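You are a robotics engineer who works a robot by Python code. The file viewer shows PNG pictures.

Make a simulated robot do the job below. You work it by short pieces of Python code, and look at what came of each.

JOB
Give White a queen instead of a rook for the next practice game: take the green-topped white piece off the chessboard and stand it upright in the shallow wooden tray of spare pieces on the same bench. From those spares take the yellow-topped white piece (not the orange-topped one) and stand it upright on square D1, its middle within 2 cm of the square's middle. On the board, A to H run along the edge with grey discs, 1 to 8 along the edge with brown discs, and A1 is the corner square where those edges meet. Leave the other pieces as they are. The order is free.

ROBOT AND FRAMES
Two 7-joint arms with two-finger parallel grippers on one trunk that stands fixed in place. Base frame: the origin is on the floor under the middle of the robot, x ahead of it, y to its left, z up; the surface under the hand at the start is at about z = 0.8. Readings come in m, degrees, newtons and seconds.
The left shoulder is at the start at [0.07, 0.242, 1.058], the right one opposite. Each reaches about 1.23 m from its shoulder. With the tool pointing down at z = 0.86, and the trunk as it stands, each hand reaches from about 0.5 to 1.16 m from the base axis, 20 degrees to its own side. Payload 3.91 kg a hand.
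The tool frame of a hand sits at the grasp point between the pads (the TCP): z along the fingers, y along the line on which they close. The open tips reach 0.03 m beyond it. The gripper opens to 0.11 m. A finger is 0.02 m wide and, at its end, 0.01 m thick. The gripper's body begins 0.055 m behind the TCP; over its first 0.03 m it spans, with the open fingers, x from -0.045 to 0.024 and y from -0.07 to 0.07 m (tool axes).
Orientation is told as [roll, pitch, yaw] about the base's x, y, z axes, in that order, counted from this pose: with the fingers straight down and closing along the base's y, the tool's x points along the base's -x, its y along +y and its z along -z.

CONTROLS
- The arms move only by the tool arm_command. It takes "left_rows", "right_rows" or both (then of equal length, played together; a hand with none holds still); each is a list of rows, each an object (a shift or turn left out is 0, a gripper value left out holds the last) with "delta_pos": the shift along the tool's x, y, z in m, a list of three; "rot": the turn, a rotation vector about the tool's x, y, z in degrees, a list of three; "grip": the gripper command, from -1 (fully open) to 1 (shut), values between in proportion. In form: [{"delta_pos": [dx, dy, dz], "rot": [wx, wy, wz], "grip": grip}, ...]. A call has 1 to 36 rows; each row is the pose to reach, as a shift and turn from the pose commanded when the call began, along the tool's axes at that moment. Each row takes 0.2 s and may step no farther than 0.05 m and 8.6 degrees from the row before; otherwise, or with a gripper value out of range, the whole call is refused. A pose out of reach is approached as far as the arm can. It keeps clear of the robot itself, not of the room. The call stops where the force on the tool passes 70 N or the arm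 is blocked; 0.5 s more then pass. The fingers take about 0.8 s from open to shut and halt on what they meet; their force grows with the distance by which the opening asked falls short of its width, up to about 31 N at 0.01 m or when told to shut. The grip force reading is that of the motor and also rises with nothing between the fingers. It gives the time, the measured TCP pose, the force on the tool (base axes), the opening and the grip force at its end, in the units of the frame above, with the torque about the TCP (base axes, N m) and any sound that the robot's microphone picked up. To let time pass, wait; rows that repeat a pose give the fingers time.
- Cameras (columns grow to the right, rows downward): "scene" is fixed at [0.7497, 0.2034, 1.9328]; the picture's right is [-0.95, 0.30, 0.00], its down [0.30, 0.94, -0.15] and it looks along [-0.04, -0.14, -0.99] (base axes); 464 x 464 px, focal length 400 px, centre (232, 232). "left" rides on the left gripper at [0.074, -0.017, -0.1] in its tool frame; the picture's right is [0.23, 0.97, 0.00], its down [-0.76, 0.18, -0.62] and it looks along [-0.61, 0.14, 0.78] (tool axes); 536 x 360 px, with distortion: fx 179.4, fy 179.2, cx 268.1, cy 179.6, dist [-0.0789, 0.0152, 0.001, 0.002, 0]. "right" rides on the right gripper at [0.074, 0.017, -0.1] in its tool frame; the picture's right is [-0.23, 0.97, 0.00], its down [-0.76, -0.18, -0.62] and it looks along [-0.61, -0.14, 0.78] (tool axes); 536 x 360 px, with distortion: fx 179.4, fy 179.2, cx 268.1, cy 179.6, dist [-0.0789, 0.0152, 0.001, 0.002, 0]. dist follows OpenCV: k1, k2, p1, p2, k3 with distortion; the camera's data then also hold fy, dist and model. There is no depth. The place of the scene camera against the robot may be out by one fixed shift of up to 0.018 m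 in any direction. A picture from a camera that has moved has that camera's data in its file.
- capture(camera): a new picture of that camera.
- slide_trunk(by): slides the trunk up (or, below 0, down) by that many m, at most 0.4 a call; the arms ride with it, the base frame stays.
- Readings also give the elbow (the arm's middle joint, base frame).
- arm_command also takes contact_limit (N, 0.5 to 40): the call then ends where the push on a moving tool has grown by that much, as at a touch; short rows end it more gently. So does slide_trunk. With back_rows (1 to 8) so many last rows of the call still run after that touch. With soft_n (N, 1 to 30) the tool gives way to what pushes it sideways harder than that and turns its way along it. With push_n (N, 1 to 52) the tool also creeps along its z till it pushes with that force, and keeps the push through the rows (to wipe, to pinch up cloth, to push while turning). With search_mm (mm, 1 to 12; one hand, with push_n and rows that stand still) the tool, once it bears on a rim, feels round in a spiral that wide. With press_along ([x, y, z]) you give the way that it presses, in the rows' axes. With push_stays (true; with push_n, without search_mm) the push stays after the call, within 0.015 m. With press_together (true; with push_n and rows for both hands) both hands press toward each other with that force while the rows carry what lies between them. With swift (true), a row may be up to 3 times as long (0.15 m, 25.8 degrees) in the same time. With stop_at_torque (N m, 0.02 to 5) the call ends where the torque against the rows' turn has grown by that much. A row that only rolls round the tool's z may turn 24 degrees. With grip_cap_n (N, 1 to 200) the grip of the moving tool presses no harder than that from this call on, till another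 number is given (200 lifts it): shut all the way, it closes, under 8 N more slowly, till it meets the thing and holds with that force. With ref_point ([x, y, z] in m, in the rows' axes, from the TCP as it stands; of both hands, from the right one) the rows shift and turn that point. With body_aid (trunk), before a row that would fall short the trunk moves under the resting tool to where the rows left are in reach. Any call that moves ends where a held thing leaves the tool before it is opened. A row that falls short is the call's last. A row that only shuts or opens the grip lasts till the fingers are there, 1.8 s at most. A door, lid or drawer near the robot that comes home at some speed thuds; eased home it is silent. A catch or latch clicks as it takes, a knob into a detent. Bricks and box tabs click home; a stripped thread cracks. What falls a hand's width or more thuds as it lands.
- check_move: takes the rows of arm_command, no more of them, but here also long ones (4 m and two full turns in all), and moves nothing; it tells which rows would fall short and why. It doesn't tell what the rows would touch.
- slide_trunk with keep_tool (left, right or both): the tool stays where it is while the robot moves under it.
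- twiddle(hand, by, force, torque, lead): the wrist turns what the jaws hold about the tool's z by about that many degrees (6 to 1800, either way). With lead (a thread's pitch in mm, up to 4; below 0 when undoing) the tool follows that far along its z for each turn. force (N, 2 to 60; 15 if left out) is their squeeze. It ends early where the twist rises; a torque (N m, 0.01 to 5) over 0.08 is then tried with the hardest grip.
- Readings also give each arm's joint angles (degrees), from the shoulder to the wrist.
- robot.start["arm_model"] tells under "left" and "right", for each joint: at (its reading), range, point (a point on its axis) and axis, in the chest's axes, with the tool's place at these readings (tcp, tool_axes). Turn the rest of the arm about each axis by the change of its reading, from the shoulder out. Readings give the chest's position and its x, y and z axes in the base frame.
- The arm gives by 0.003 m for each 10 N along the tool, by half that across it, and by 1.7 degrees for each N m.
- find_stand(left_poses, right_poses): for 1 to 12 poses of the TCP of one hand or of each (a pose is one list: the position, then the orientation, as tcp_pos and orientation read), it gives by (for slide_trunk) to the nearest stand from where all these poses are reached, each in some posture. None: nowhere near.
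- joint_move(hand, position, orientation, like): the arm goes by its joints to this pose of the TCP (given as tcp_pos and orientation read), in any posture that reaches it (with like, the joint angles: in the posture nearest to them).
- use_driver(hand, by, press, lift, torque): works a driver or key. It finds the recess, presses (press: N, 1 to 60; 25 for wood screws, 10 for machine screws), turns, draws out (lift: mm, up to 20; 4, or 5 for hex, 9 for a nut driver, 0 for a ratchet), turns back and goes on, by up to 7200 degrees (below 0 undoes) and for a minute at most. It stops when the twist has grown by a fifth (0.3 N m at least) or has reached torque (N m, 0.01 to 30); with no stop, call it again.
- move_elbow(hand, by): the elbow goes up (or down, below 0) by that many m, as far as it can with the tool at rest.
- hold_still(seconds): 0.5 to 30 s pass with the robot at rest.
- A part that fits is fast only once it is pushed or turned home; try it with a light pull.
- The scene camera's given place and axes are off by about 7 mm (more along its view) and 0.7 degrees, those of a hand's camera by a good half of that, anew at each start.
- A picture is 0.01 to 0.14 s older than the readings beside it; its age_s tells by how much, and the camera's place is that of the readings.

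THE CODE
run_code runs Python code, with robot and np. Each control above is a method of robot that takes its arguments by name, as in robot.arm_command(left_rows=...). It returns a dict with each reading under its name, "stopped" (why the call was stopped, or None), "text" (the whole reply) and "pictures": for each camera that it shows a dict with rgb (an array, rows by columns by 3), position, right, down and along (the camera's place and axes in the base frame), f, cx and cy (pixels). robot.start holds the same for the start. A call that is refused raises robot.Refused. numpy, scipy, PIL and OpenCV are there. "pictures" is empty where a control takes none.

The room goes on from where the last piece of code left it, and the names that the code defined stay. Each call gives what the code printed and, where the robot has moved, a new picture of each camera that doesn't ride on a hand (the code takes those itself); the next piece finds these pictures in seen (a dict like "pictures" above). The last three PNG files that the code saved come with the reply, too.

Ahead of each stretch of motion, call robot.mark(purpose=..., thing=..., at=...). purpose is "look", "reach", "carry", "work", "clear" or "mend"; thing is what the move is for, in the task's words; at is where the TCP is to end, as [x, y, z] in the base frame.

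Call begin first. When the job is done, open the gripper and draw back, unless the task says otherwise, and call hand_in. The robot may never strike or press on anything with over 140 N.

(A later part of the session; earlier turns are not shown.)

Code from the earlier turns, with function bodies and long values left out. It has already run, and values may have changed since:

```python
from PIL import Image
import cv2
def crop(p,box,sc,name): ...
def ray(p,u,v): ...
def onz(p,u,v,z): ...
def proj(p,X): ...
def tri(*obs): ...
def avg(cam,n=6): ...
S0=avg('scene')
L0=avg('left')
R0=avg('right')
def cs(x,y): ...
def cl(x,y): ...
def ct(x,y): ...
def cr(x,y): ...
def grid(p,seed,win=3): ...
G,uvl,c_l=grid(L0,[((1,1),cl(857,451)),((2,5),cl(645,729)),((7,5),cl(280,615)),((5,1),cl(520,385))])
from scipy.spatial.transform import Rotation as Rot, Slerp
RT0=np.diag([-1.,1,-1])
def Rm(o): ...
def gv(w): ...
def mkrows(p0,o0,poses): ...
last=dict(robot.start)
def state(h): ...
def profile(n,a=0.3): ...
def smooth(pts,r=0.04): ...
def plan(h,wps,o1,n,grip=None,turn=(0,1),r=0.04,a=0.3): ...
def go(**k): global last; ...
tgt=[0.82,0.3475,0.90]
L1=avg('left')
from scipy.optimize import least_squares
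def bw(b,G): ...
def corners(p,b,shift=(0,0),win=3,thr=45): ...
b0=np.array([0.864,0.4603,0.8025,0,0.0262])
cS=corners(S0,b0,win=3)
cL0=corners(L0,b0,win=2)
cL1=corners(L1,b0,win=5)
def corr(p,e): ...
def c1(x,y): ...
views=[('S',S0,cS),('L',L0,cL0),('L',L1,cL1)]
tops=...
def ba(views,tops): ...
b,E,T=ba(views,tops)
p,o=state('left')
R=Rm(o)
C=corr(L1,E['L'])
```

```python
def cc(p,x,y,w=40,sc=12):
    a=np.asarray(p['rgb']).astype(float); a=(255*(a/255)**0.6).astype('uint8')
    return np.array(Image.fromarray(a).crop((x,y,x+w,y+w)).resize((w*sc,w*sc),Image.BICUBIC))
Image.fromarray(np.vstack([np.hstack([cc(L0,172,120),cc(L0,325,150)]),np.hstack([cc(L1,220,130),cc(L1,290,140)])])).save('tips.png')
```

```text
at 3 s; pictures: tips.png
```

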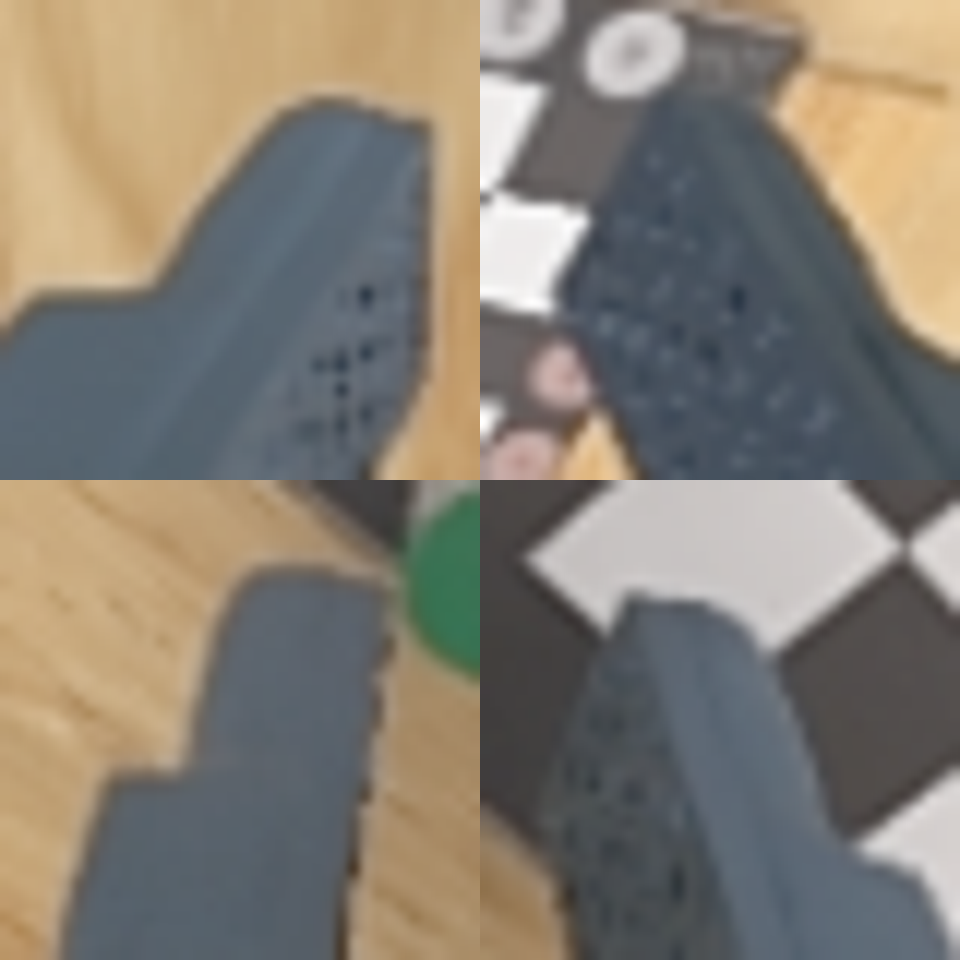

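```python
pT,oT=state('left');RT=Rm(oT)
LT=dict(L1); LT['position']=RT.T@(L1['position']-pT)
for k in ('right','down','along'): LT[k]=RT.T@L1[k]
print(LT['position'])
tipobs=[(1,-1,0.11,(172+431/12,120+122/12)),(-1,-1,0.11,(172+428/12,120+385/12)),(1,1,0.11,(325+180/12,150+95/12)),(-1,1,0.11,(325+72/12,150+298/12)),(1,-1,0.04,(220+392/12,130+103/12)),(1,1,0.04,(290+145/12,140+113/12)),(-1,1,0.04,(290+57/12,140+335/12))]
for sx,sy,w,uv in tipobs: print(sx,sy,w,onz(LT,*uv,0.03),onz(corr(LT,E['L']),*uv,0.03))
def ba(views,tops):
    names=list(tops); nv=len(views)
    X0=[tri(*[(views[i][1],*uv) for i,uv in tops[n]])[0] for n in names]
    def unpack(x): return x[:5],{'S':x[5:11],'L':x[11:17],'R':x[17:23]},x[23:23+6*nv].reshape(-1,6),x[23+6*nv:-3].reshape(-1,3)
    def f(x):
        b,E,J,X=unpack(x); r=[]; cams=[corr(p,E[k]+J[i]) for i,(k,p,c) in enumerate(views)]
        for cam,(k,p,c) in zip(cams,views):
            if c: r.append(((proj(cam,bw(b,[a for a,_ in c]))-np.array([u for _,u in c]))/0.2).ravel())
        for n,Xn in zip(names,X):
            for i,uv in tops[n]: r.append((proj(cams[i],Xn)[0]-uv)/0.4)
        t=x[-3:]; ct_=corr(LT,E['L'])
        for sx,sy,w,uv in tipobs: r.append((proj(ct_,[sx*(0.01+t[0]),sy*(w/2+t[1]),0.03+t[2]])[0]-uv)/0.8)
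        r+= [t/0.002,E['S'][:3]/0.012,E['S'][3:]/0.012,E['L'][:3]/0.003,E['L'][3:]/0.006,E['R'][:3]/0.003,E['R'][3:]/0.006,J[:,:3].ravel()/0.0005,J[:,3:].ravel()/0.0015]
        return np.concatenate(r)
    sol=least_squares(f,np.r_[b0,np.zeros(18+6*nv),np.ravel(X0),0,0,0],loss='soft_l1',f_scale=2,x_scale=0.001)
    sd=np.sqrt(np.diag(np.linalg.inv(sol.jac.T@sol.jac)))
    b,E,J,X=unpack(sol.x); sb,sE,sJ,sX=unpack(sd)
    print('rms',np.sqrt(np.mean(sol.fun**2)),'board',b,sb,'tip',sol.x[-3:]); print(E,sE['L'])
    for n,a,s_ in zip(names,X,sX): print(n,a,s_)
    print('D1',bw(b,[3.5,0.5]))
    return b,E,dict(zip(names,X))
b,E,T=ba(views,tops)
C=corr(L1,E['L'])
print('strip',tri((corr(S0,E['S']),*cs(657,52)),(corr(L0,E['L']),*cl(50,153)),(C,427/2.4,283/2.4)))
```

```text
[ 0.0757 -0.0172 -0.1003]
1 -1 0.11 [ 0.0118 -0.05    0.03  ] [ 0.0117 -0.0525  0.03  ]
-1 -1 0.11 [-0.008  -0.0496  0.03  ] [-0.0081 -0.0522  0.03  ]
1 1 0.11 [0.0116 0.0609 0.03  ] [0.0111 0.059  0.03  ]
-1 1 0.11 [-0.007   0.0612  0.03  ] [-0.0076  0.0593  0.03  ]
1 -1 0.04 [ 0.0123 -0.0149  0.03  ] [ 0.012  -0.0173  0.03  ]
1 1 0.04 [0.0119 0.0264 0.03  ] [0.0115 0.0242 0.03  ]
-1 1 0.04 [-0.0072  0.0263  0.03  ] [-0.0077  0.0241  0.03  ]
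rms 0.4371749213028239 board [0.8498 0.4488 0.8227 0.0016 0.0251] [0.0011 0.0008 0.0021 0.0039 0.0001] tip [-0.0003  0.0007 -0.0001]
{'S': array([-0.0009,  0.0032,  0.0184,  0.0056,  0.0073, -0.0042]), 'L': array([-0.0064,  0.0008, -0.0003, -0.0001,  0.0022,  0.0033]), 'R': array([ 0., -0.,  0.,  0., -0., -0.])} [0.0005 0.0011 0.0018 0.0018 0.0027 0.0032]
green [0.8087 0.3417 0.8511] [0.001  0.0008 0.0025]
pink [0.7627 0.3606 0.8568] [0.0008 0.0007 0.0024]
redG3 [0.8159 0.3839 0.8493] [0.0012 0.0007 0.0028]
redF2 [0.789  0.417  0.8517] [0.0011 0.0008 0.0029]
D1 [[0.7619 0.4612 0.8227]]
strip (array([0.7353, 0.2869, 0.8202]), [np.float64(0.001345886180325857), np.float64(0.0010100350446598909), np.float64(0.0007394641561675274)])
at 3 s; pictures: none, as the robot has not moved
```

```python
def refresh():
    global last
    r=robot.capture(camera='left')
    if 'left_tcp_pos' in r: last=r
    print('now',state('left'))
refresh()
tgt=[0.809,0.3422,0.863]
robot.mark(purpose='reach',thing='green-topped white piece',at=tgt)
go(left_rows=plan('left',[tgt],[0,0,-60],5),contact_limit=6)
L2=avg('left'); refresh()
crop(L2,(150,20,400,240),4.5,'l.png')
```

```text
now (array([0.8186, 0.3463, 0.9031]), array([ -0.1,   0. , -59.7]))
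time_s: 5.5
left_tcp_pos: [0.8089, 0.3438, 0.861]
left_orientation: [-0.2, 0.0, -60.3]
left_force: [0.3, -0.5, 0.3]
left_moment: [0.0, -0.01, -0.02]
left_grip_width: 0.04
left_grasp_force: 0.1
left_joint angles: [80.9, 54.0, -77.2, 98.4, 85.3, -95.8, -16.8]
left_elbow: [0.4113, 0.6566, 1.0094]
right_tcp_pos: [0.6551, -0.2654, 1.0654]
right_orientation: [-0.1, 0.1, 0.0]
right_force: [0.7, -0.6, -0.2]
right_moment: [0.02, 0.01, -0.02]
right_grip_width: 0.1103
right_grasp_force: 0.0
right_joint angles: [84.2, 53.1, -58.4, 116.8, 99.1, -115.5, 64.7]
right_elbow: [0.4209, -0.6544, 1.0412]
left joints allow a turn about the tool's z of: [150.0, -190.0]
trunk travel left (down, up): [-0.503, 0.437]
chest position: [0.0102, 0.0002, 1.0562]
chest axes: [[1.0, 0.0, -0.0094], [0.0, 1.0, -0.0004], [0.0094, 0.0004, 1.0]]
now (array([0.8089, 0.3438, 0.861 ]), array([ -0.2,   0. , -60.3]))
at 6 s; pictures: scene, l.png
```

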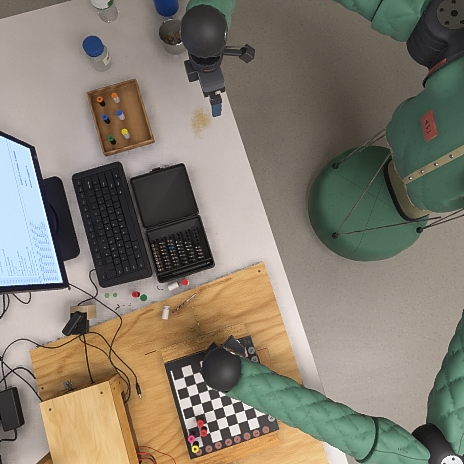

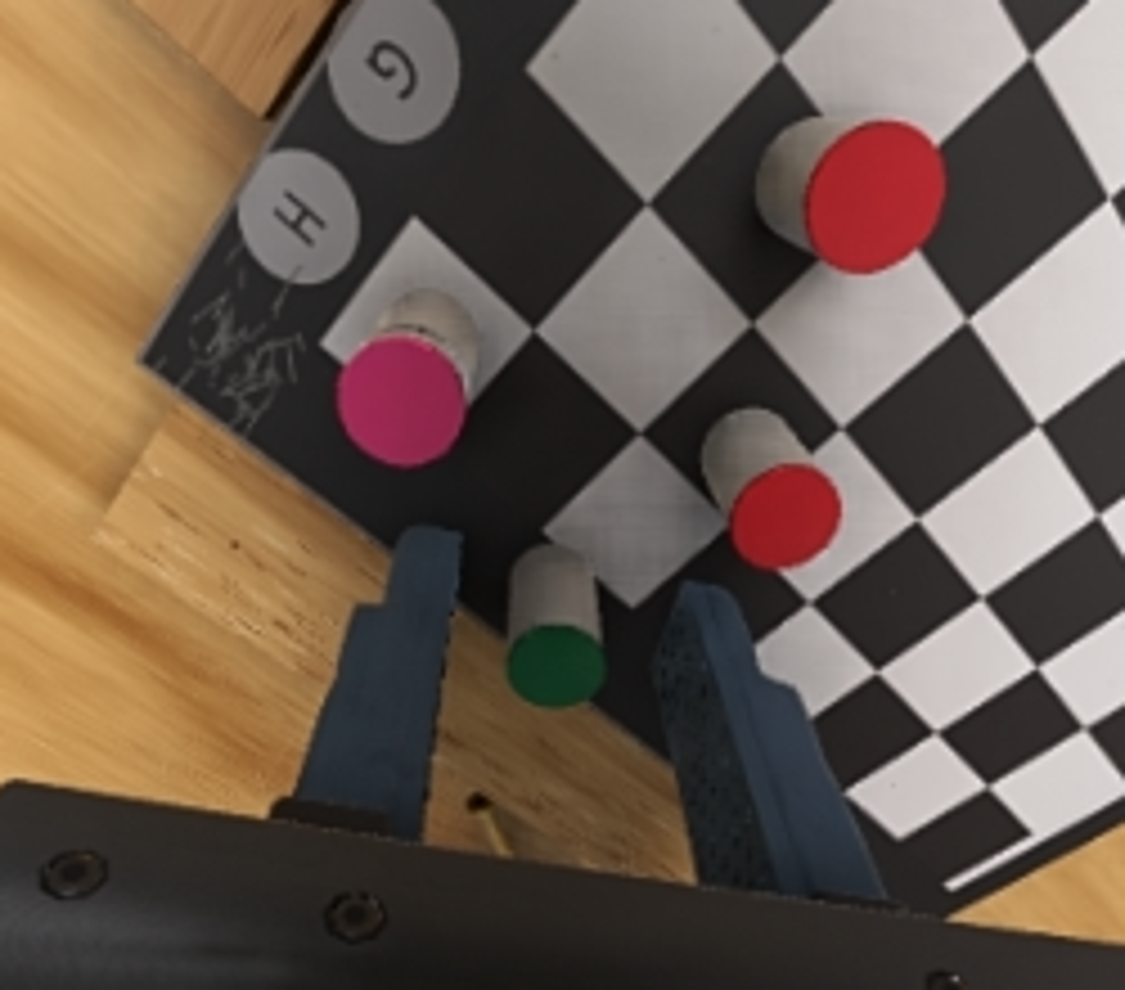

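```python
def c2(x,y): return (150+x/4.5,20+y/4.5)
b0=b.copy()
views[2]=('L',L1,corners(corr(L1,E['L']),b,win=4))
views.append(('L',L2,corners(corr(L2,E['L']),b,win=5)))
tops['green'].append((3,c2(556,666)));tops['pink'].append((3,c2(402,399)));tops['redG3'].append((3,c2(785,516)));tops['redF2'].append((3,c2(875,197)))
# camera on the tool, from its nominal mount
LT['position']=np.array([0.074,-0.017,-0.1])
b,E,T=ba(views,tops)
def toolpose(p):
    A=np.c_[p['right'],p['down'],p['along']]; B=np.c_[LT['right'],LT['down'],LT['along']]
    R=A@B.T; return p['position']-R@LT['position'],R
for P in (L0,L1,L2): print(toolpose(P)[0])
p,R=toolpose(L2); print('in tool',R.T@(T['green']-p))
```

```text
rms 0.4506244278320147 board [0.8491 0.4498 0.821  0.0033 0.0252] [0.001  0.0008 0.002  0.0039 0.0001] tip [-0.0003  0.0005 -0.0003]
{'S': array([-0.    ,  0.0033,  0.0156,  0.0063,  0.0069, -0.0057]), 'L': array([-0.0062, -0.0005, -0.0008, -0.0009,  0.0029,  0.0021]), 'R': array([ 0.,  0., -0.,  0.,  0.,  0.])} [0.0005 0.0011 0.0018 0.0013 0.0025 0.0031]
green [0.8079 0.3423 0.8501] [0.0009 0.0008 0.0023]
pink [0.7616 0.3613 0.8545] [0.0007 0.0007 0.0023]
redG3 [0.8151 0.3848 0.8481] [0.001  0.0007 0.0024]
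redF2 [0.788  0.4179 0.8508] [0.001  0.0007 0.0026]
D1 [[0.7607 0.4621 0.821 ]]
[0.6478 0.3601 1.0691]
[0.8176 0.3477 0.9034]
[0.8079 0.3441 0.8606]
in tool [-0.0016 -0.0008  0.0106]
at 6 s; pictures: none, as the robot has not moved
```

```python
go(left_rows=[{'grip':1}],grip_cap_n=12)
L3=avg('left',3); crop(L3,(150,20,400,240),4,'l.png')
views.append(('R',R0,[]))
for n,a,c in [('yellow',(491,598),(721,476)),('blue',(444,430),(500,502)),('orange',(399,272),(300,536)),('traycorner',(760,688),(822,180))]:
    tops[n]=[(0,ct(*a)),(4,cr(*c))]
tops['screw']=[(0,(674/2.6,705/2.6)),(4,(1049/2,30)),(1,(331/2,143/2)),(2,(192/2.4,343.5/2.4))]
b,E,T=ba(views,tops)
Sc=corr(S0,E['S']);Rc=corr(R0,E['R'])
print('stain',tri((Sc,520/2.6,313/2.6),(Rc,497/2,105)))
for n,uv in [('c1',(760,688)),('c2',(592,122)),('c3',(148,245)),('c4',(312,812))]: print(n,onz(Sc,*ct(*uv),T['traycorner'][2]))
print('skirting',onz(Rc,0,(822-720)/2,0),onz(Rc,60,(940-720)/2,0))
print('bottle top', onz(Rc,168/2,(1248-720)/2,1.0), 'cup',onz(Rc,62,165,0.9),'jar',onz(Sc,243/2.6,120/2.6,0.88))
print('monitor corner',onz(Sc,90/2.6,380/2.6,0.88),onz(Sc,175/2.6,748/2.6,0.88))
```

```text
time_s: 7.4
left_tcp_pos: [0.8081, 0.3442, 0.8636]
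left_orientation: [0.0, 0.2, -60.3]
left_force: [0.1, 1.1, 1.5]
left_mean force: [-0.02, 0.14, 0.5]
left_moment: [-0.02, -0.01, 0.01]
left_grip_width: 0.0161
left_grasp_force: 11.7
left_joint angles: [80.9, 54.0, -77.2, 98.5, 85.0, -95.9, -16.7]
left_elbow: [0.4113, 0.6566, 1.0094]
right_tcp_pos: [0.6551, -0.2655, 1.0653]
right_orientation: [-0.1, 0.1, 0.0]
right_force: [-0.4, -0.6, -0.4]
right_mean force: [0.13, -0.21, 0.08]
right_moment: [-0.02, -0.02, 0.01]
right_grip_width: 0.1103
right_grasp_force: 0.1
right_joint angles: [84.2, 53.1, -58.4, 116.8, 99.1, -115.5, 64.7]
right_elbow: [0.4209, -0.6544, 1.0412]
left joints allow a turn about the tool's z of: [150.0, -190.0]
trunk travel left (down, up): [-0.503, 0.437]
chest position: [0.01, -0.0, 1.0562]
chest axes: [[1.0, 0.0, -0.0093], [0.0, 1.0, -0.0002], [0.0093, 0.0002, 1.0]]
rms 0.44885609854560665 board [0.849  0.4499 0.8201 0.0048 0.0252] [0.0009 0.0007 0.0019 0.0036 0.0001] tip [-0.0004  0.0005  0.0004]
{'S': array([-0.0021,  0.003 ,  0.0161,  0.0061,  0.0081, -0.0078]), 'L': array([-0.0063, -0.0009, -0.0002, -0.0009,  0.0037,  0.001 ]), 'R': array([ 0.0021,  0.0006, -0.0025,  0.0007,  0.0032,  0.0063])} [0.0004 0.001  0.0016 0.0013 0.0024 0.0029]
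green [0.808  0.3423 0.8492] [0.0009 0.0008 0.0021]
pink [0.7617 0.3612 0.8536] [0.0007 0.0007 0.0022]
redG3 [0.8152 0.3848 0.8472] [0.001  0.0007 0.0023]
redF2 [0.788  0.4179 0.85  ] [0.001  0.0007 0.0025]
yellow [ 0.9001 -0.3231  0.8306] [0.003  0.0032 0.0054]
blue [ 0.9008 -0.3847  0.8253] [0.0033 0.0039 0.0061]
orange [ 0.9012 -0.4425  0.8244] [0.0035 0.0047 0.0067]
traycorner [ 0.8286 -0.28    0.8089] [0.0025 0.0027 0.0054]
screw [0.6513 0.167  0.8097] [0.0009 0.001  0.002 ]
D1 [[0.7606 0.4621 0.8201]]
stain (array([ 0.6793, -0.3125,  0.7809]), [np.float64(0.003968699804810696), np.float64(0.003968699804810796)])
c1 [ 0.8282 -0.2792  0.8089]
c2 [ 0.8292 -0.4846  0.8089]
c3 [ 0.9797 -0.4846  0.8089]
c4 [ 0.9762 -0.2806  0.8089]
skirting [ 0.2312 -1.7066  0.    ] [ 0.558 -1.697  0.   ]
bottle top [ 0.8452 -0.7239  1.    ] cup [ 0.6581 -0.6763  0.9   ] jar [ 0.9128 -0.5699  0.88  ]
monitor corner [ 1.136  -0.3291  0.88  ] [1.1402 0.0658 0.88  ]
at 7 s; pictures: scene, l.png
```

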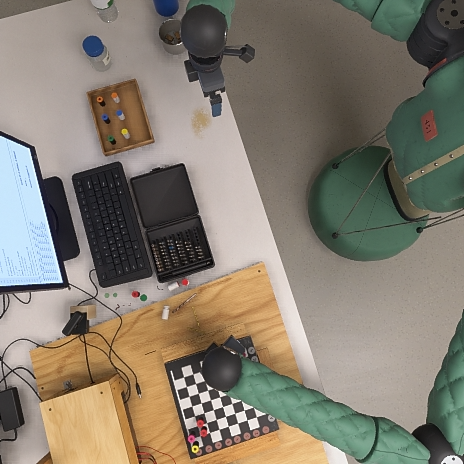

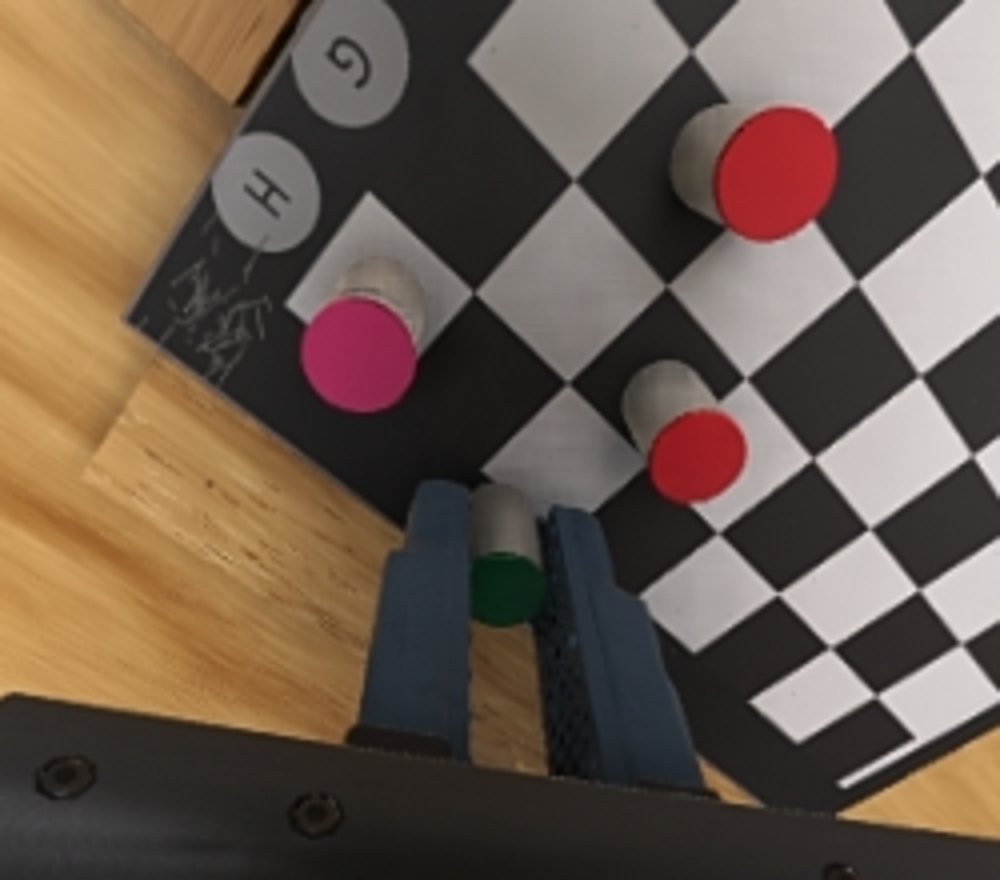

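```python
def state(h):
    if h=='left':
        p,R=toolpose(robot.capture(camera='left')['pictures']['left'])
        return p,Rot.from_matrix(R@RT0).as_euler('xyz',degrees=True)
    return np.array(last[h+'_tcp_pos']),np.array(last[h+'_orientation'],float)
pg,og=state('left'); print(pg,og)
tgt=[0.863,-0.385,0.895]
n=28
lr=plan('left',[[pg[0],pg[1],0.97],[0.86,-0.36,0.97],tgt],[0,0,0],n,turn=(0.1,0.9),r=0.06,a=0.2)
rr=plan('right',[[0.61,-0.47,1.066]],[0,0,-20],12); rr+= [rr[-1]]*(n-12)
print(max(np.linalg.norm(np.diff([[0,0,0]]+[r['delta_pos'] for r in lr],axis=0),axis=1)))
ck=robot.check_move(left_rows=lr,right_rows=rr)['text']; print(ck)
if 'every row is in reach' in ck and 'short' not in ck:
    robot.mark(purpose='carry',thing='green-topped white piece',at=tgt)
    go(left_rows=lr,right_rows=rr)
    L4=avg('left'); print(state('left'))
    crop(L4,(0,0,536,360),2.4,'l.png'); crop(L4,(150,20,400,240),4.5,'l2.png')
```

```text
[0.8092 0.3436 0.8607] [  0.0498   0.0126 -60.1805]
0.03577670366418926
every row is in reach
time_s: 14.0
left_tcp_pos: [0.8601, -0.3858, 0.897]
left_orientation: [-0.1, -0.3, -0.3]
left_force: [0.4, 0.1, -0.3]
left_moment: [-0.02, 0.0, 0.05]
left_grip_width: 0.0161
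left_grasp_force: 11.1
left_joint angles: [88.7, -18.8, -80.3, 41.8, 81.1, -95.0, 59.8]
left_elbow: [0.5691, 0.033, 1.0534]
right_tcp_pos: [0.6086, -0.4704, 1.0671]
right_orientation: [0.0, 0.0, -19.9]
right_force: [0.3, 0.9, -0.8]
right_moment: [-0.03, 0.01, 0.02]
right_grip_width: 0.1103
right_grasp_force: 0.1
right_joint angles: [97.3, 75.9, -73.6, 117.0, 102.0, -109.7, 63.3]
right_elbow: [0.2351, -0.7596, 1.0912]
left joints allow a turn about the tool's z of: [230.0, -110.0]
right joints allow a turn about the tool's z of: [110.0, -230.0]
trunk travel left (down, up): [-0.503, 0.437]
chest position: [0.01, -0.0064, 1.0565]
chest axes: [[1.0, 0.0, -0.0093], [0.0, 1.0, 0.0065], [0.0093, -0.0065, 0.9999]]
(array([ 0.8618, -0.3844,  0.8946]), array([-0.0336, -0.3481, -0.1286]))
at 14 s; pictures: scene, l.png, l2.png
```

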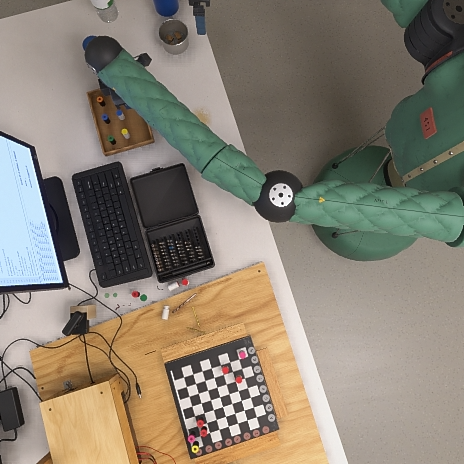

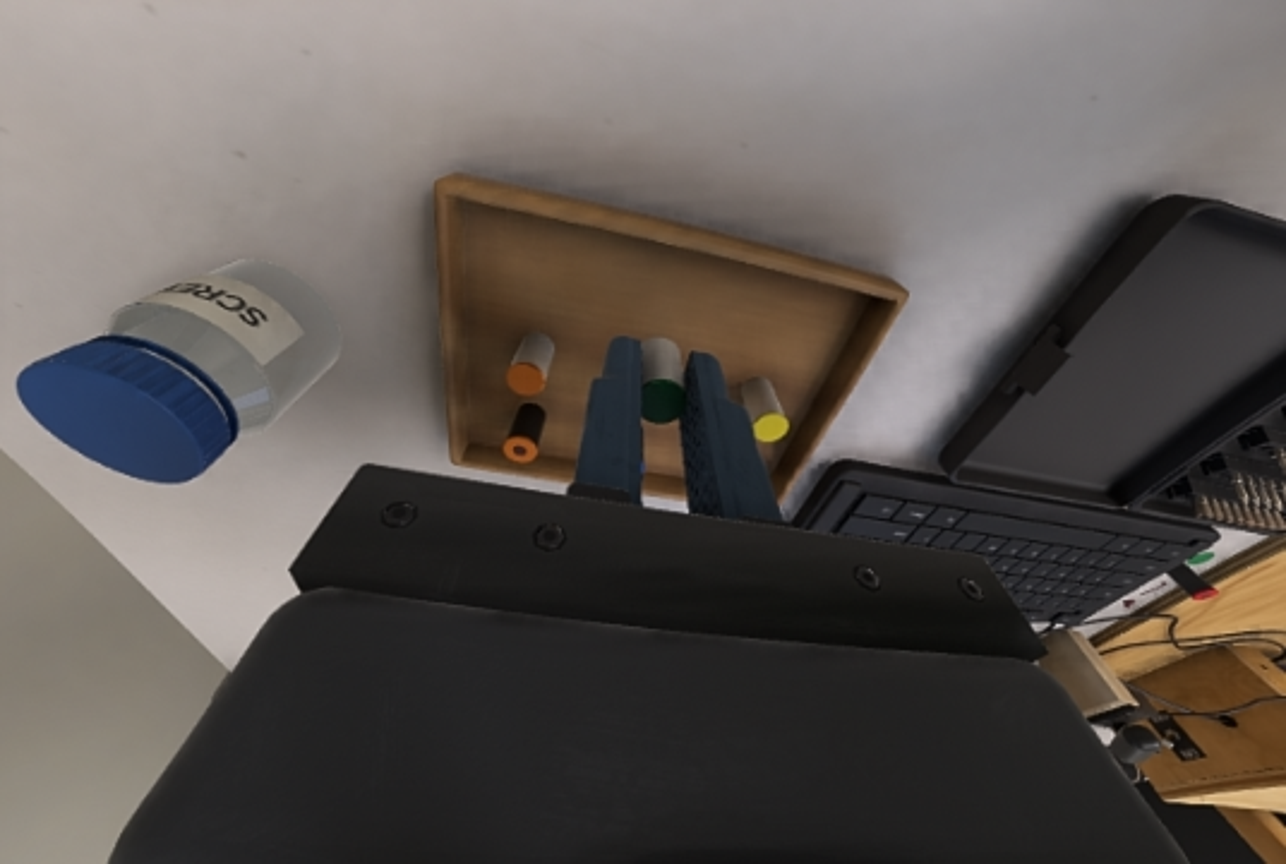

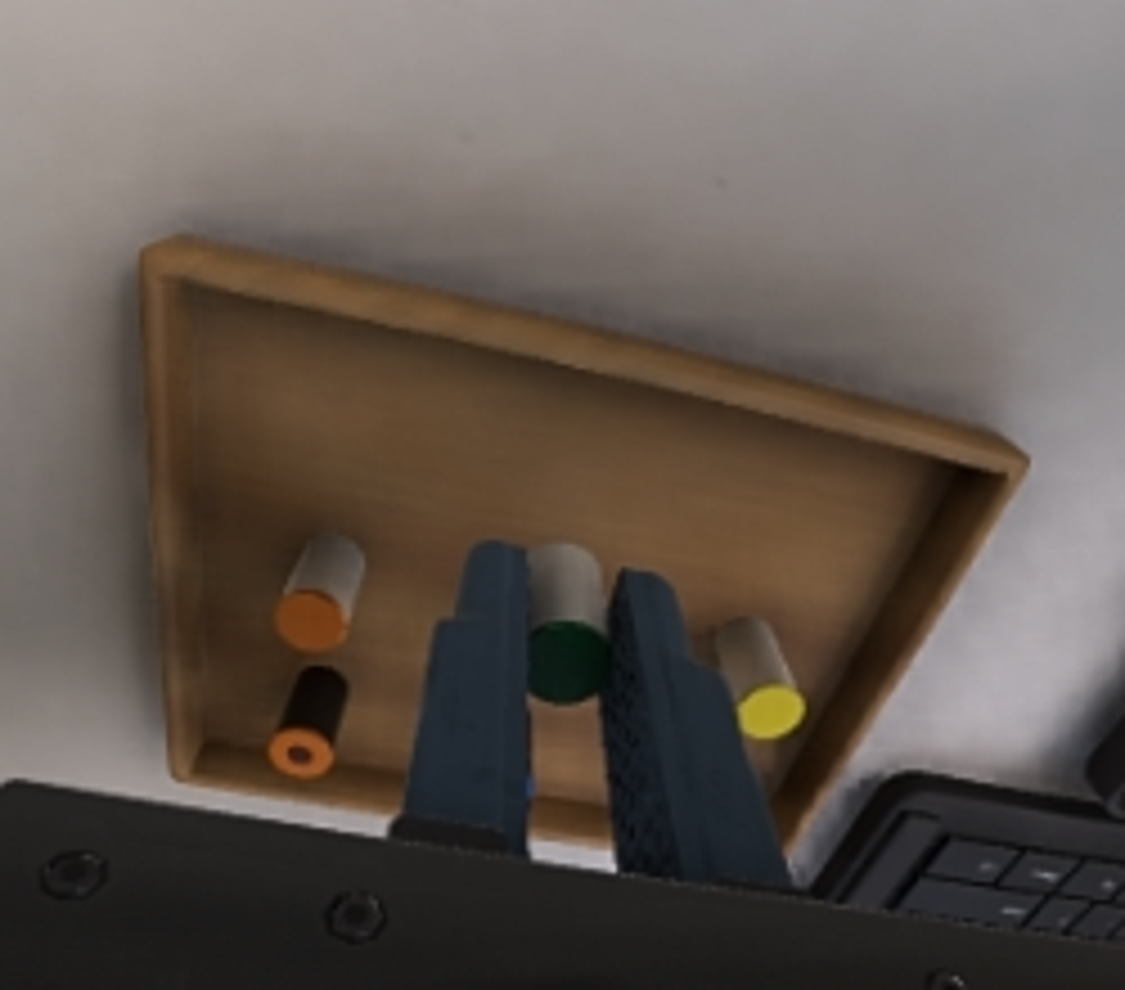

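```python
views.append(('L',L4,[]))
tops['yellow'].append((5,c2(771,711)));tops['orange'].append((5,c2(312,620)));tops['traycorner'].append((5,c2(1028,460)))
tops['c2']=[(0,ct(592,122)),(5,c2(141,251))]
tops['c3']=[(0,ct(148,245)),(5,c2(170,779))]
tops['ob']=[(0,ct(268,307)),(5,c2(301,752))]
tops['ybase']=[(0,ct(516,643)),(5,c2(746,641))]
tops['obase']=[(0,ct(425,320)),(5,c2(335,560))]
b,E,T=ba(views,tops)
C=corr(L4,E['L']);Sc=corr(S0,E['S'])
print('jar',tri((Sc,243/2.6,118/2.6),(C,112/2.4,420/2.4)))
print('ydia',np.linalg.norm(onz(C,*c2(738,707),T['yellow'][2])-onz(C,*c2(804,713),T['yellow'][2])))
```

```text
rms 0.4442922829700385 board [0.8489 0.4497 0.8207 0.0037 0.0252] [0.0008 0.0006 0.0017 0.0019 0.0001] tip [-0.0003  0.0005  0.0002]
{'S': array([-0.0031,  0.0008,  0.0187,  0.0034,  0.0094, -0.0072]), 'L': array([-0.0063, -0.0007, -0.0004, -0.0008,  0.0032,  0.002 ]), 'R': array([ 0.004 ,  0.0009, -0.0013, -0.0004,  0.0058,  0.0033])} [0.0004 0.001  0.0015 0.0013 0.0017 0.0017]
green [0.8079 0.3423 0.8496] [0.0008 0.0007 0.002 ]
pink [0.7616 0.3612 0.854 ] [0.0007 0.0006 0.0021]
redG3 [0.815  0.3848 0.8476] [0.001  0.0006 0.0022]
redF2 [0.7879 0.4178 0.8504] [0.0009 0.0007 0.0024]
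yellow [ 0.8982 -0.3192  0.8339] [0.0012 0.0009 0.0021]
blue [ 0.899  -0.3799  0.8295] [0.0018 0.0016 0.0032]
orange [ 0.8988 -0.4357  0.8303] [0.0018 0.0009 0.0028]
traycorner [ 0.8281 -0.277   0.8117] [0.0009 0.001  0.0021]
screw [0.6512 0.1674 0.8102] [0.0008 0.0008 0.0018]
c2 [ 0.8283 -0.4779  0.8156] [0.0017 0.0029 0.0068]
c3 [ 0.9768 -0.4784  0.815 ] [0.002  0.0012 0.0026]
ob [ 0.9418 -0.4361  0.8305] [0.0019 0.0009 0.0025]
ybase [ 0.8988 -0.3183  0.8003] [0.0012 0.001  0.0023]
obase [ 0.8995 -0.436   0.7988] [0.0018 0.001  0.0033]
D1 [[0.7606 0.462  0.8207]]
jar (array([ 0.9086, -0.5666,  0.8861]), [np.float64(0.002328694000693743), np.float64(0.0023286940006934736)])
ydia 0.017491803509220676
at 14 s; pictures: none, as the robot has not moved
```

```python
def lower(xy,zc,o1,lim=2.5):
    p,o=state('left'); zs=list(np.linspace(p[2],zc+0.009,int(np.ceil((p[2]-zc-0.009)/0.005))+1)[1:])
    m=len(zs); zs+=[zc+0.006,zc+0.004]+list(zc+0.004-0.0012*np.arange(1,11))
    poses=[]
    for i,z in enumerate(zs):
        u=min(1,(i+1)/max(1,m-2)); poses.append((np.r_[p[:2]+(np.array(xy)-p[:2])*u,z],o+(np.array(o1)-o)*u))
    return go(left_rows=mkrows(p,o,poses),contact_limit=lim)
robot.mark(purpose='carry',thing='green-topped white piece',at=[0.863,-0.383,0.84])
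lower([0.863,-0.383],0.840,[0,0,0])
L5=avg('left',3); print(state('left')); crop(L5,(150,20,400,240),4.5,'l2.png')
```

```text
time_s: 17.3
left_tcp_pos: [0.8625, -0.3854, 0.8453]
left_orientation: [0.4, 0.3, 0.0]
left_force: [-0.3, -0.3, -0.2]
left_moment: [0.01, -0.02, -0.02]
left_grip_width: 0.0161
left_grasp_force: 11.8
left_joint angles: [85.9, -19.1, -82.5, 40.8, 80.6, -92.7, 59.4]
left_elbow: [0.5682, 0.0308, 1.0295]
right_tcp_pos: [0.6091, -0.4706, 1.0669]
right_orientation: [0.0, 0.0, -19.9]
right_force: [-0.6, 0.5, 0.5]
right_moment: [-0.02, 0.0, 0.0]
right_grip_width: 0.1103
right_grasp_force: 0.0
right_joint angles: [96.8, 75.8, -73.1, 117.0, 101.9, -109.8, 63.3]
right_elbow: [0.2351, -0.7596, 1.0912]
left joints allow a turn about the tool's z of: [230.0, -110.0]
trunk travel left (down, up): [-0.504, 0.436]
chest position: [0.0097, -0.0074, 1.058]
chest axes: [[1.0, 0.0001, -0.0093], [0.0, 1.0, 0.0065], [0.0093, -0.0065, 0.9999]]
stopped in row 14 (left hand): the force on the tool changed by as much as was asked; the commanded pose now lies on the row's line, as far along as the tool got
(array([ 0.8619, -0.3841,  0.8451]), array([0.2257, 0.2503, 0.1865]))
at 17 s; pictures: scene, l2.png
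```

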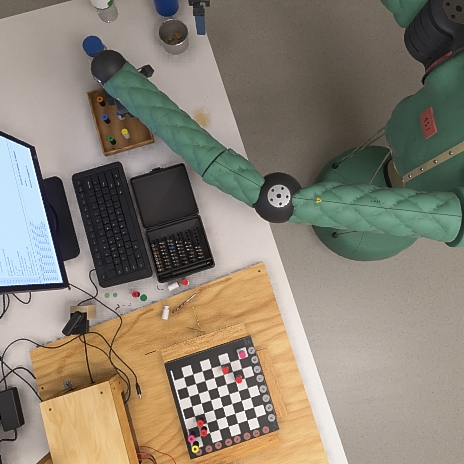

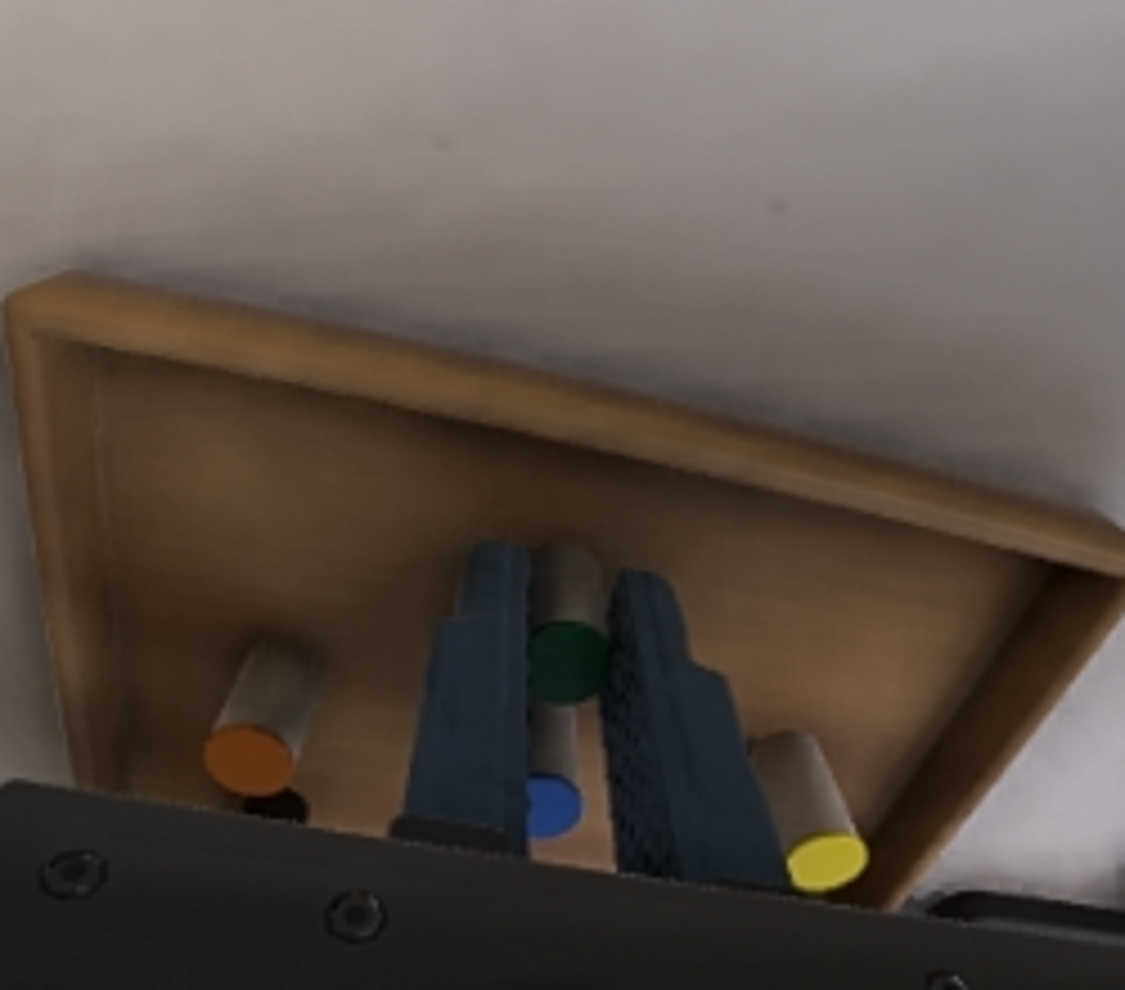

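```python
L5=avg('left',10)
views.append(('L',L5,[]))
tops['yellow'].append((6,c2(827,863)));tops['orange'].append((6,c2(249,761)));tops['blue'].append((6,c2(543,806)))
tops['c2'].append((6,c2(6,299)))
tops['spot1']=[(5,c2(464,135)),(6,c2(442,142))]
tops['spot2']=[(5,c2(720,183)),(6,c2(780,206))]
tops['cbot']=[(5,c2(186,233)),(6,c2(74,270))]
b,E,T=ba(views,tops)
C=corr(L5,E['L'])
from PIL import ImageDraw
def overlay(P,box,sc,circs,name,gam=0.55):
    a=(255*(P['rgb']/255.)**gam).astype('uint8'); im=Image.fromarray(a).crop(box); im=im.resize((im.width*sc,im.height*sc),Image.BICUBIC); d=ImageDraw.Draw(im)
    for X,r,col in circs:
        t=np.linspace(0,2*np.pi,48); uv=(proj(P,np.array(X)+np.c_[r*np.cos(t),r*np.sin(t),0*t])-box[:2])*sc
        for u,v in uv: d.ellipse((u-1,v-1,u+1,v+1),fill=col)
    im.save(name)
ci=[]
for n in ('orange','yellow'):
    ci+=[(T[n],0.0087,'white'),([*T[n][:2],0.800],0.0085,'red'),([*T[n][:2],0.805],0.0085,'cyan')]
p,R=toolpose(L5); g=p+R@np.array([-0.001,0,0.011]); ci+=[(g,0.0085,'white'),([*g[:2],0.805],0.0085,'cyan'),([*g[:2],0.800],0.0085,'red')]
overlay(C,(185,125,355,225),8,ci,'o.png')
```

```text
rms 0.446765216412876 board [0.8492 0.4496 0.8203 0.0024 0.0252] [0.0008 0.0006 0.0017 0.0018 0.0001] tip [-0.0004  0.0004  0.0001]
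{'S': array([-0.0031,  0.0008,  0.0184,  0.0036,  0.0096, -0.0058]), 'L': array([-0.0062, -0.0007, -0.0001, -0.0007,  0.0024,  0.0029]), 'R': array([ 0.0038,  0.001 , -0.0017, -0.0008,  0.0055,  0.0028])} [0.0004 0.001  0.0015 0.0013 0.0016 0.0017]
green [0.808  0.3421 0.8493] [0.0008 0.0007 0.002 ]
pink [0.7617 0.3611 0.8537] [0.0007 0.0006 0.0021]
redG3 [0.8153 0.3846 0.8473] [0.001  0.0006 0.0022]
redF2 [0.7881 0.4177 0.8501] [0.0009 0.0007 0.0024]
yellow [ 0.8973 -0.3195  0.8351] [0.001  0.0008 0.0019]
blue [ 0.8974 -0.3792  0.8316] [0.0013 0.0006 0.0021]
orange [ 0.8973 -0.4355  0.8323] [0.0016 0.0007 0.0023]
traycorner [ 0.8278 -0.2773  0.8124] [0.0009 0.0009 0.002 ]
screw [0.6511 0.1674 0.8099] [0.0008 0.0008 0.0018]
c2 [ 0.8272 -0.4767  0.8186] [0.0013 0.0019 0.004 ]
c3 [ 0.9756 -0.4782  0.8159] [0.0019 0.0011 0.0024]
ob [ 0.9407 -0.4361  0.8316] [0.0018 0.0008 0.0024]
ybase [ 0.8981 -0.3186  0.8011] [0.0011 0.0009 0.0022]
obase [ 0.8983 -0.4358  0.8002] [0.0016 0.0009 0.003 ]
spot1 [ 0.7971 -0.4197  0.7863] [0.0019 0.0027 0.0377]
spot2 [ 0.7928 -0.3658  0.7998] [0.0008 0.0022 0.0085]
cbot [ 0.8249 -0.4726  0.8048] [0.0014 0.0022 0.0054]
D1 [[0.7609 0.462  0.8203]]
at 17 s; pictures: o.png
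```

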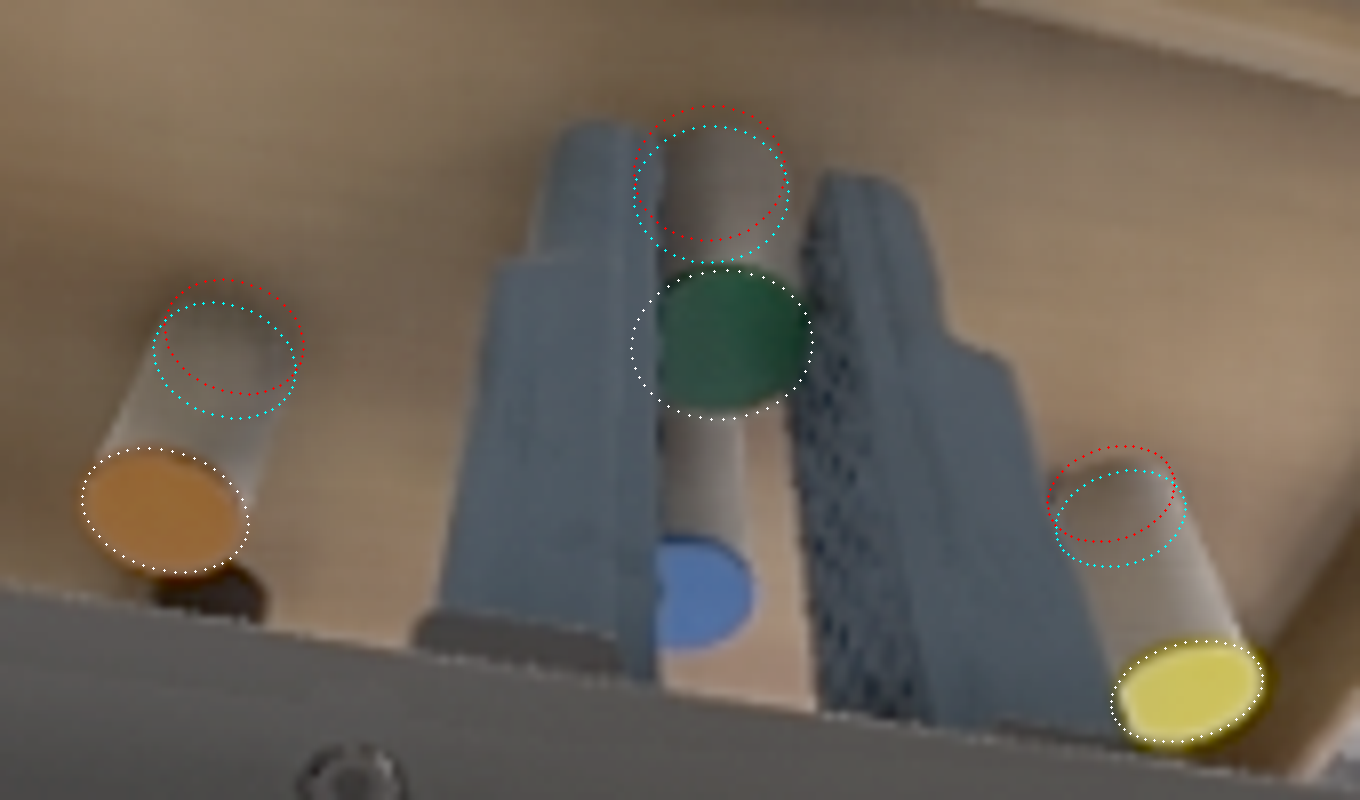

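```python
p,o=state('left')
robot.mark(purpose='clear',thing='green-topped white piece',at=[float(p[0]),float(p[1]),float(p[2]-0.0015)])
go(left_rows=[{'delta_pos':[0,0,0.0015]},{'delta_pos':[0,0,0.0015],'grip':gv(0.036)}])
L6=avg('left',4); print(state('left')); overlay(L6,(150,60,400,240),5,[],'o.png',0.7)
```

```text
time_s: 18.1
left_tcp_pos: [0.8618, -0.3866, 0.8436]
left_orientation: [0.3, 0.3, -0.1]
left_force: [1.0, 0.4, 0.2]
left_moment: [0.03, 0.01, -0.01]
left_grip_width: 0.0362
left_grasp_force: 0.1
left_joint angles: [85.9, -19.2, -82.5, 40.6, 80.5, -92.7, 59.3]
left_elbow: [0.5687, 0.0295, 1.0267]
right_tcp_pos: [0.608, -0.4712, 1.0672]
right_orientation: [0.0, 0.0, -19.9]
right_force: [0.5, -0.5, 0.0]
right_moment: [0.04, -0.01, -0.01]
right_grip_width: 0.1103
right_grasp_force: 0.1
right_joint angles: [96.8, 75.8, -73.1, 117.0, 101.9, -109.8, 63.3]
right_elbow: [0.2351, -0.7596, 1.0912]
left joints allow a turn about the tool's z of: [230.0, -110.0]
trunk travel left (down, up): [-0.504, 0.436]
chest position: [0.0098, -0.0075, 1.058]
chest axes: [[1.0, 0.0001, -0.0094], [0.0, 1.0, 0.0066], [0.0094, -0.0066, 0.9999]]
(array([ 0.8634, -0.3854,  0.8431]), array([0.3107, 0.4156, 0.1024]))
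at 18 s; pictures: scene, o.png
```

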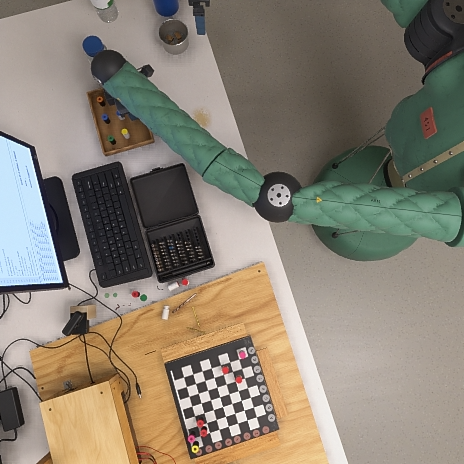

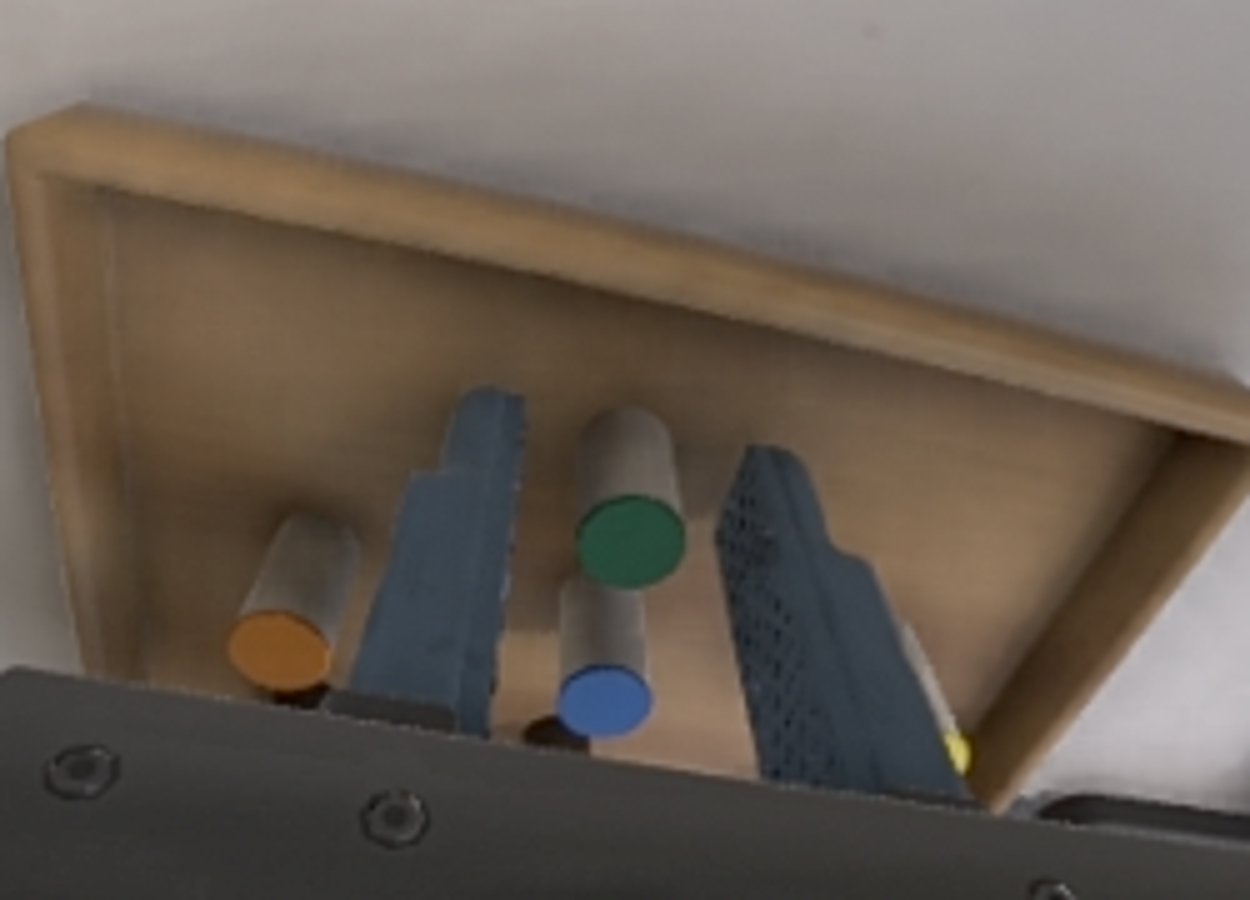

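```python
p,o=state('left')
tgt=[0.8975,-0.3195,0.847]
robot.mark(purpose='reach',thing='yellow-topped white piece',at=tgt)
go(left_rows=plan('left',[[p[0],p[1],0.897],[tgt[0],tgt[1],0.902],tgt],[0,0,0],15,r=0.018))
L7=avg('left',4); print(state('left')); overlay(L7,(150,60,400,240),5,[],'o.png',0.7)
```

```text
time_s: 22.3
left_tcp_pos: [0.8959, -0.319, 0.848]
left_orientation: [-0.2, 0.0, 0.1]
left_force: [-0.2, 0.1, -0.6]
left_moment: [-0.03, 0.03, 0.02]
left_grip_width: 0.0362
left_grasp_force: 0.1
left_joint angles: [84.9, -12.5, -80.6, 45.9, 78.9, -93.3, 57.6]
left_elbow: [0.586, 0.0902, 1.0184]
right_tcp_pos: [0.6079, -0.4709, 1.0674]
right_orientation: [0.0, 0.0, -19.9]
right_force: [0.6, 0.1, 0.2]
right_moment: [0.02, -0.02, 0.0]
right_grip_width: 0.1103
right_grasp_force: 0.2
right_joint angles: [96.6, 76.0, -73.2, 117.1, 101.8, -109.6, 63.2]
right_elbow: [0.2337, -0.7567, 1.0888]
left joints allow a turn about the tool's z of: [220.0, -110.0]
trunk travel left (down, up): [-0.504, 0.436]
chest position: [0.01, -0.0069, 1.0601]
chest axes: [[1.0, 0.0, -0.0095], [0.0, 1.0, 0.0059], [0.0095, -0.0059, 0.9999]]
(array([ 0.8969, -0.3169,  0.848 ]), array([-0.2336, -0.0521,  0.1408]))
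at 22 s; pictures: scene, o.png
```

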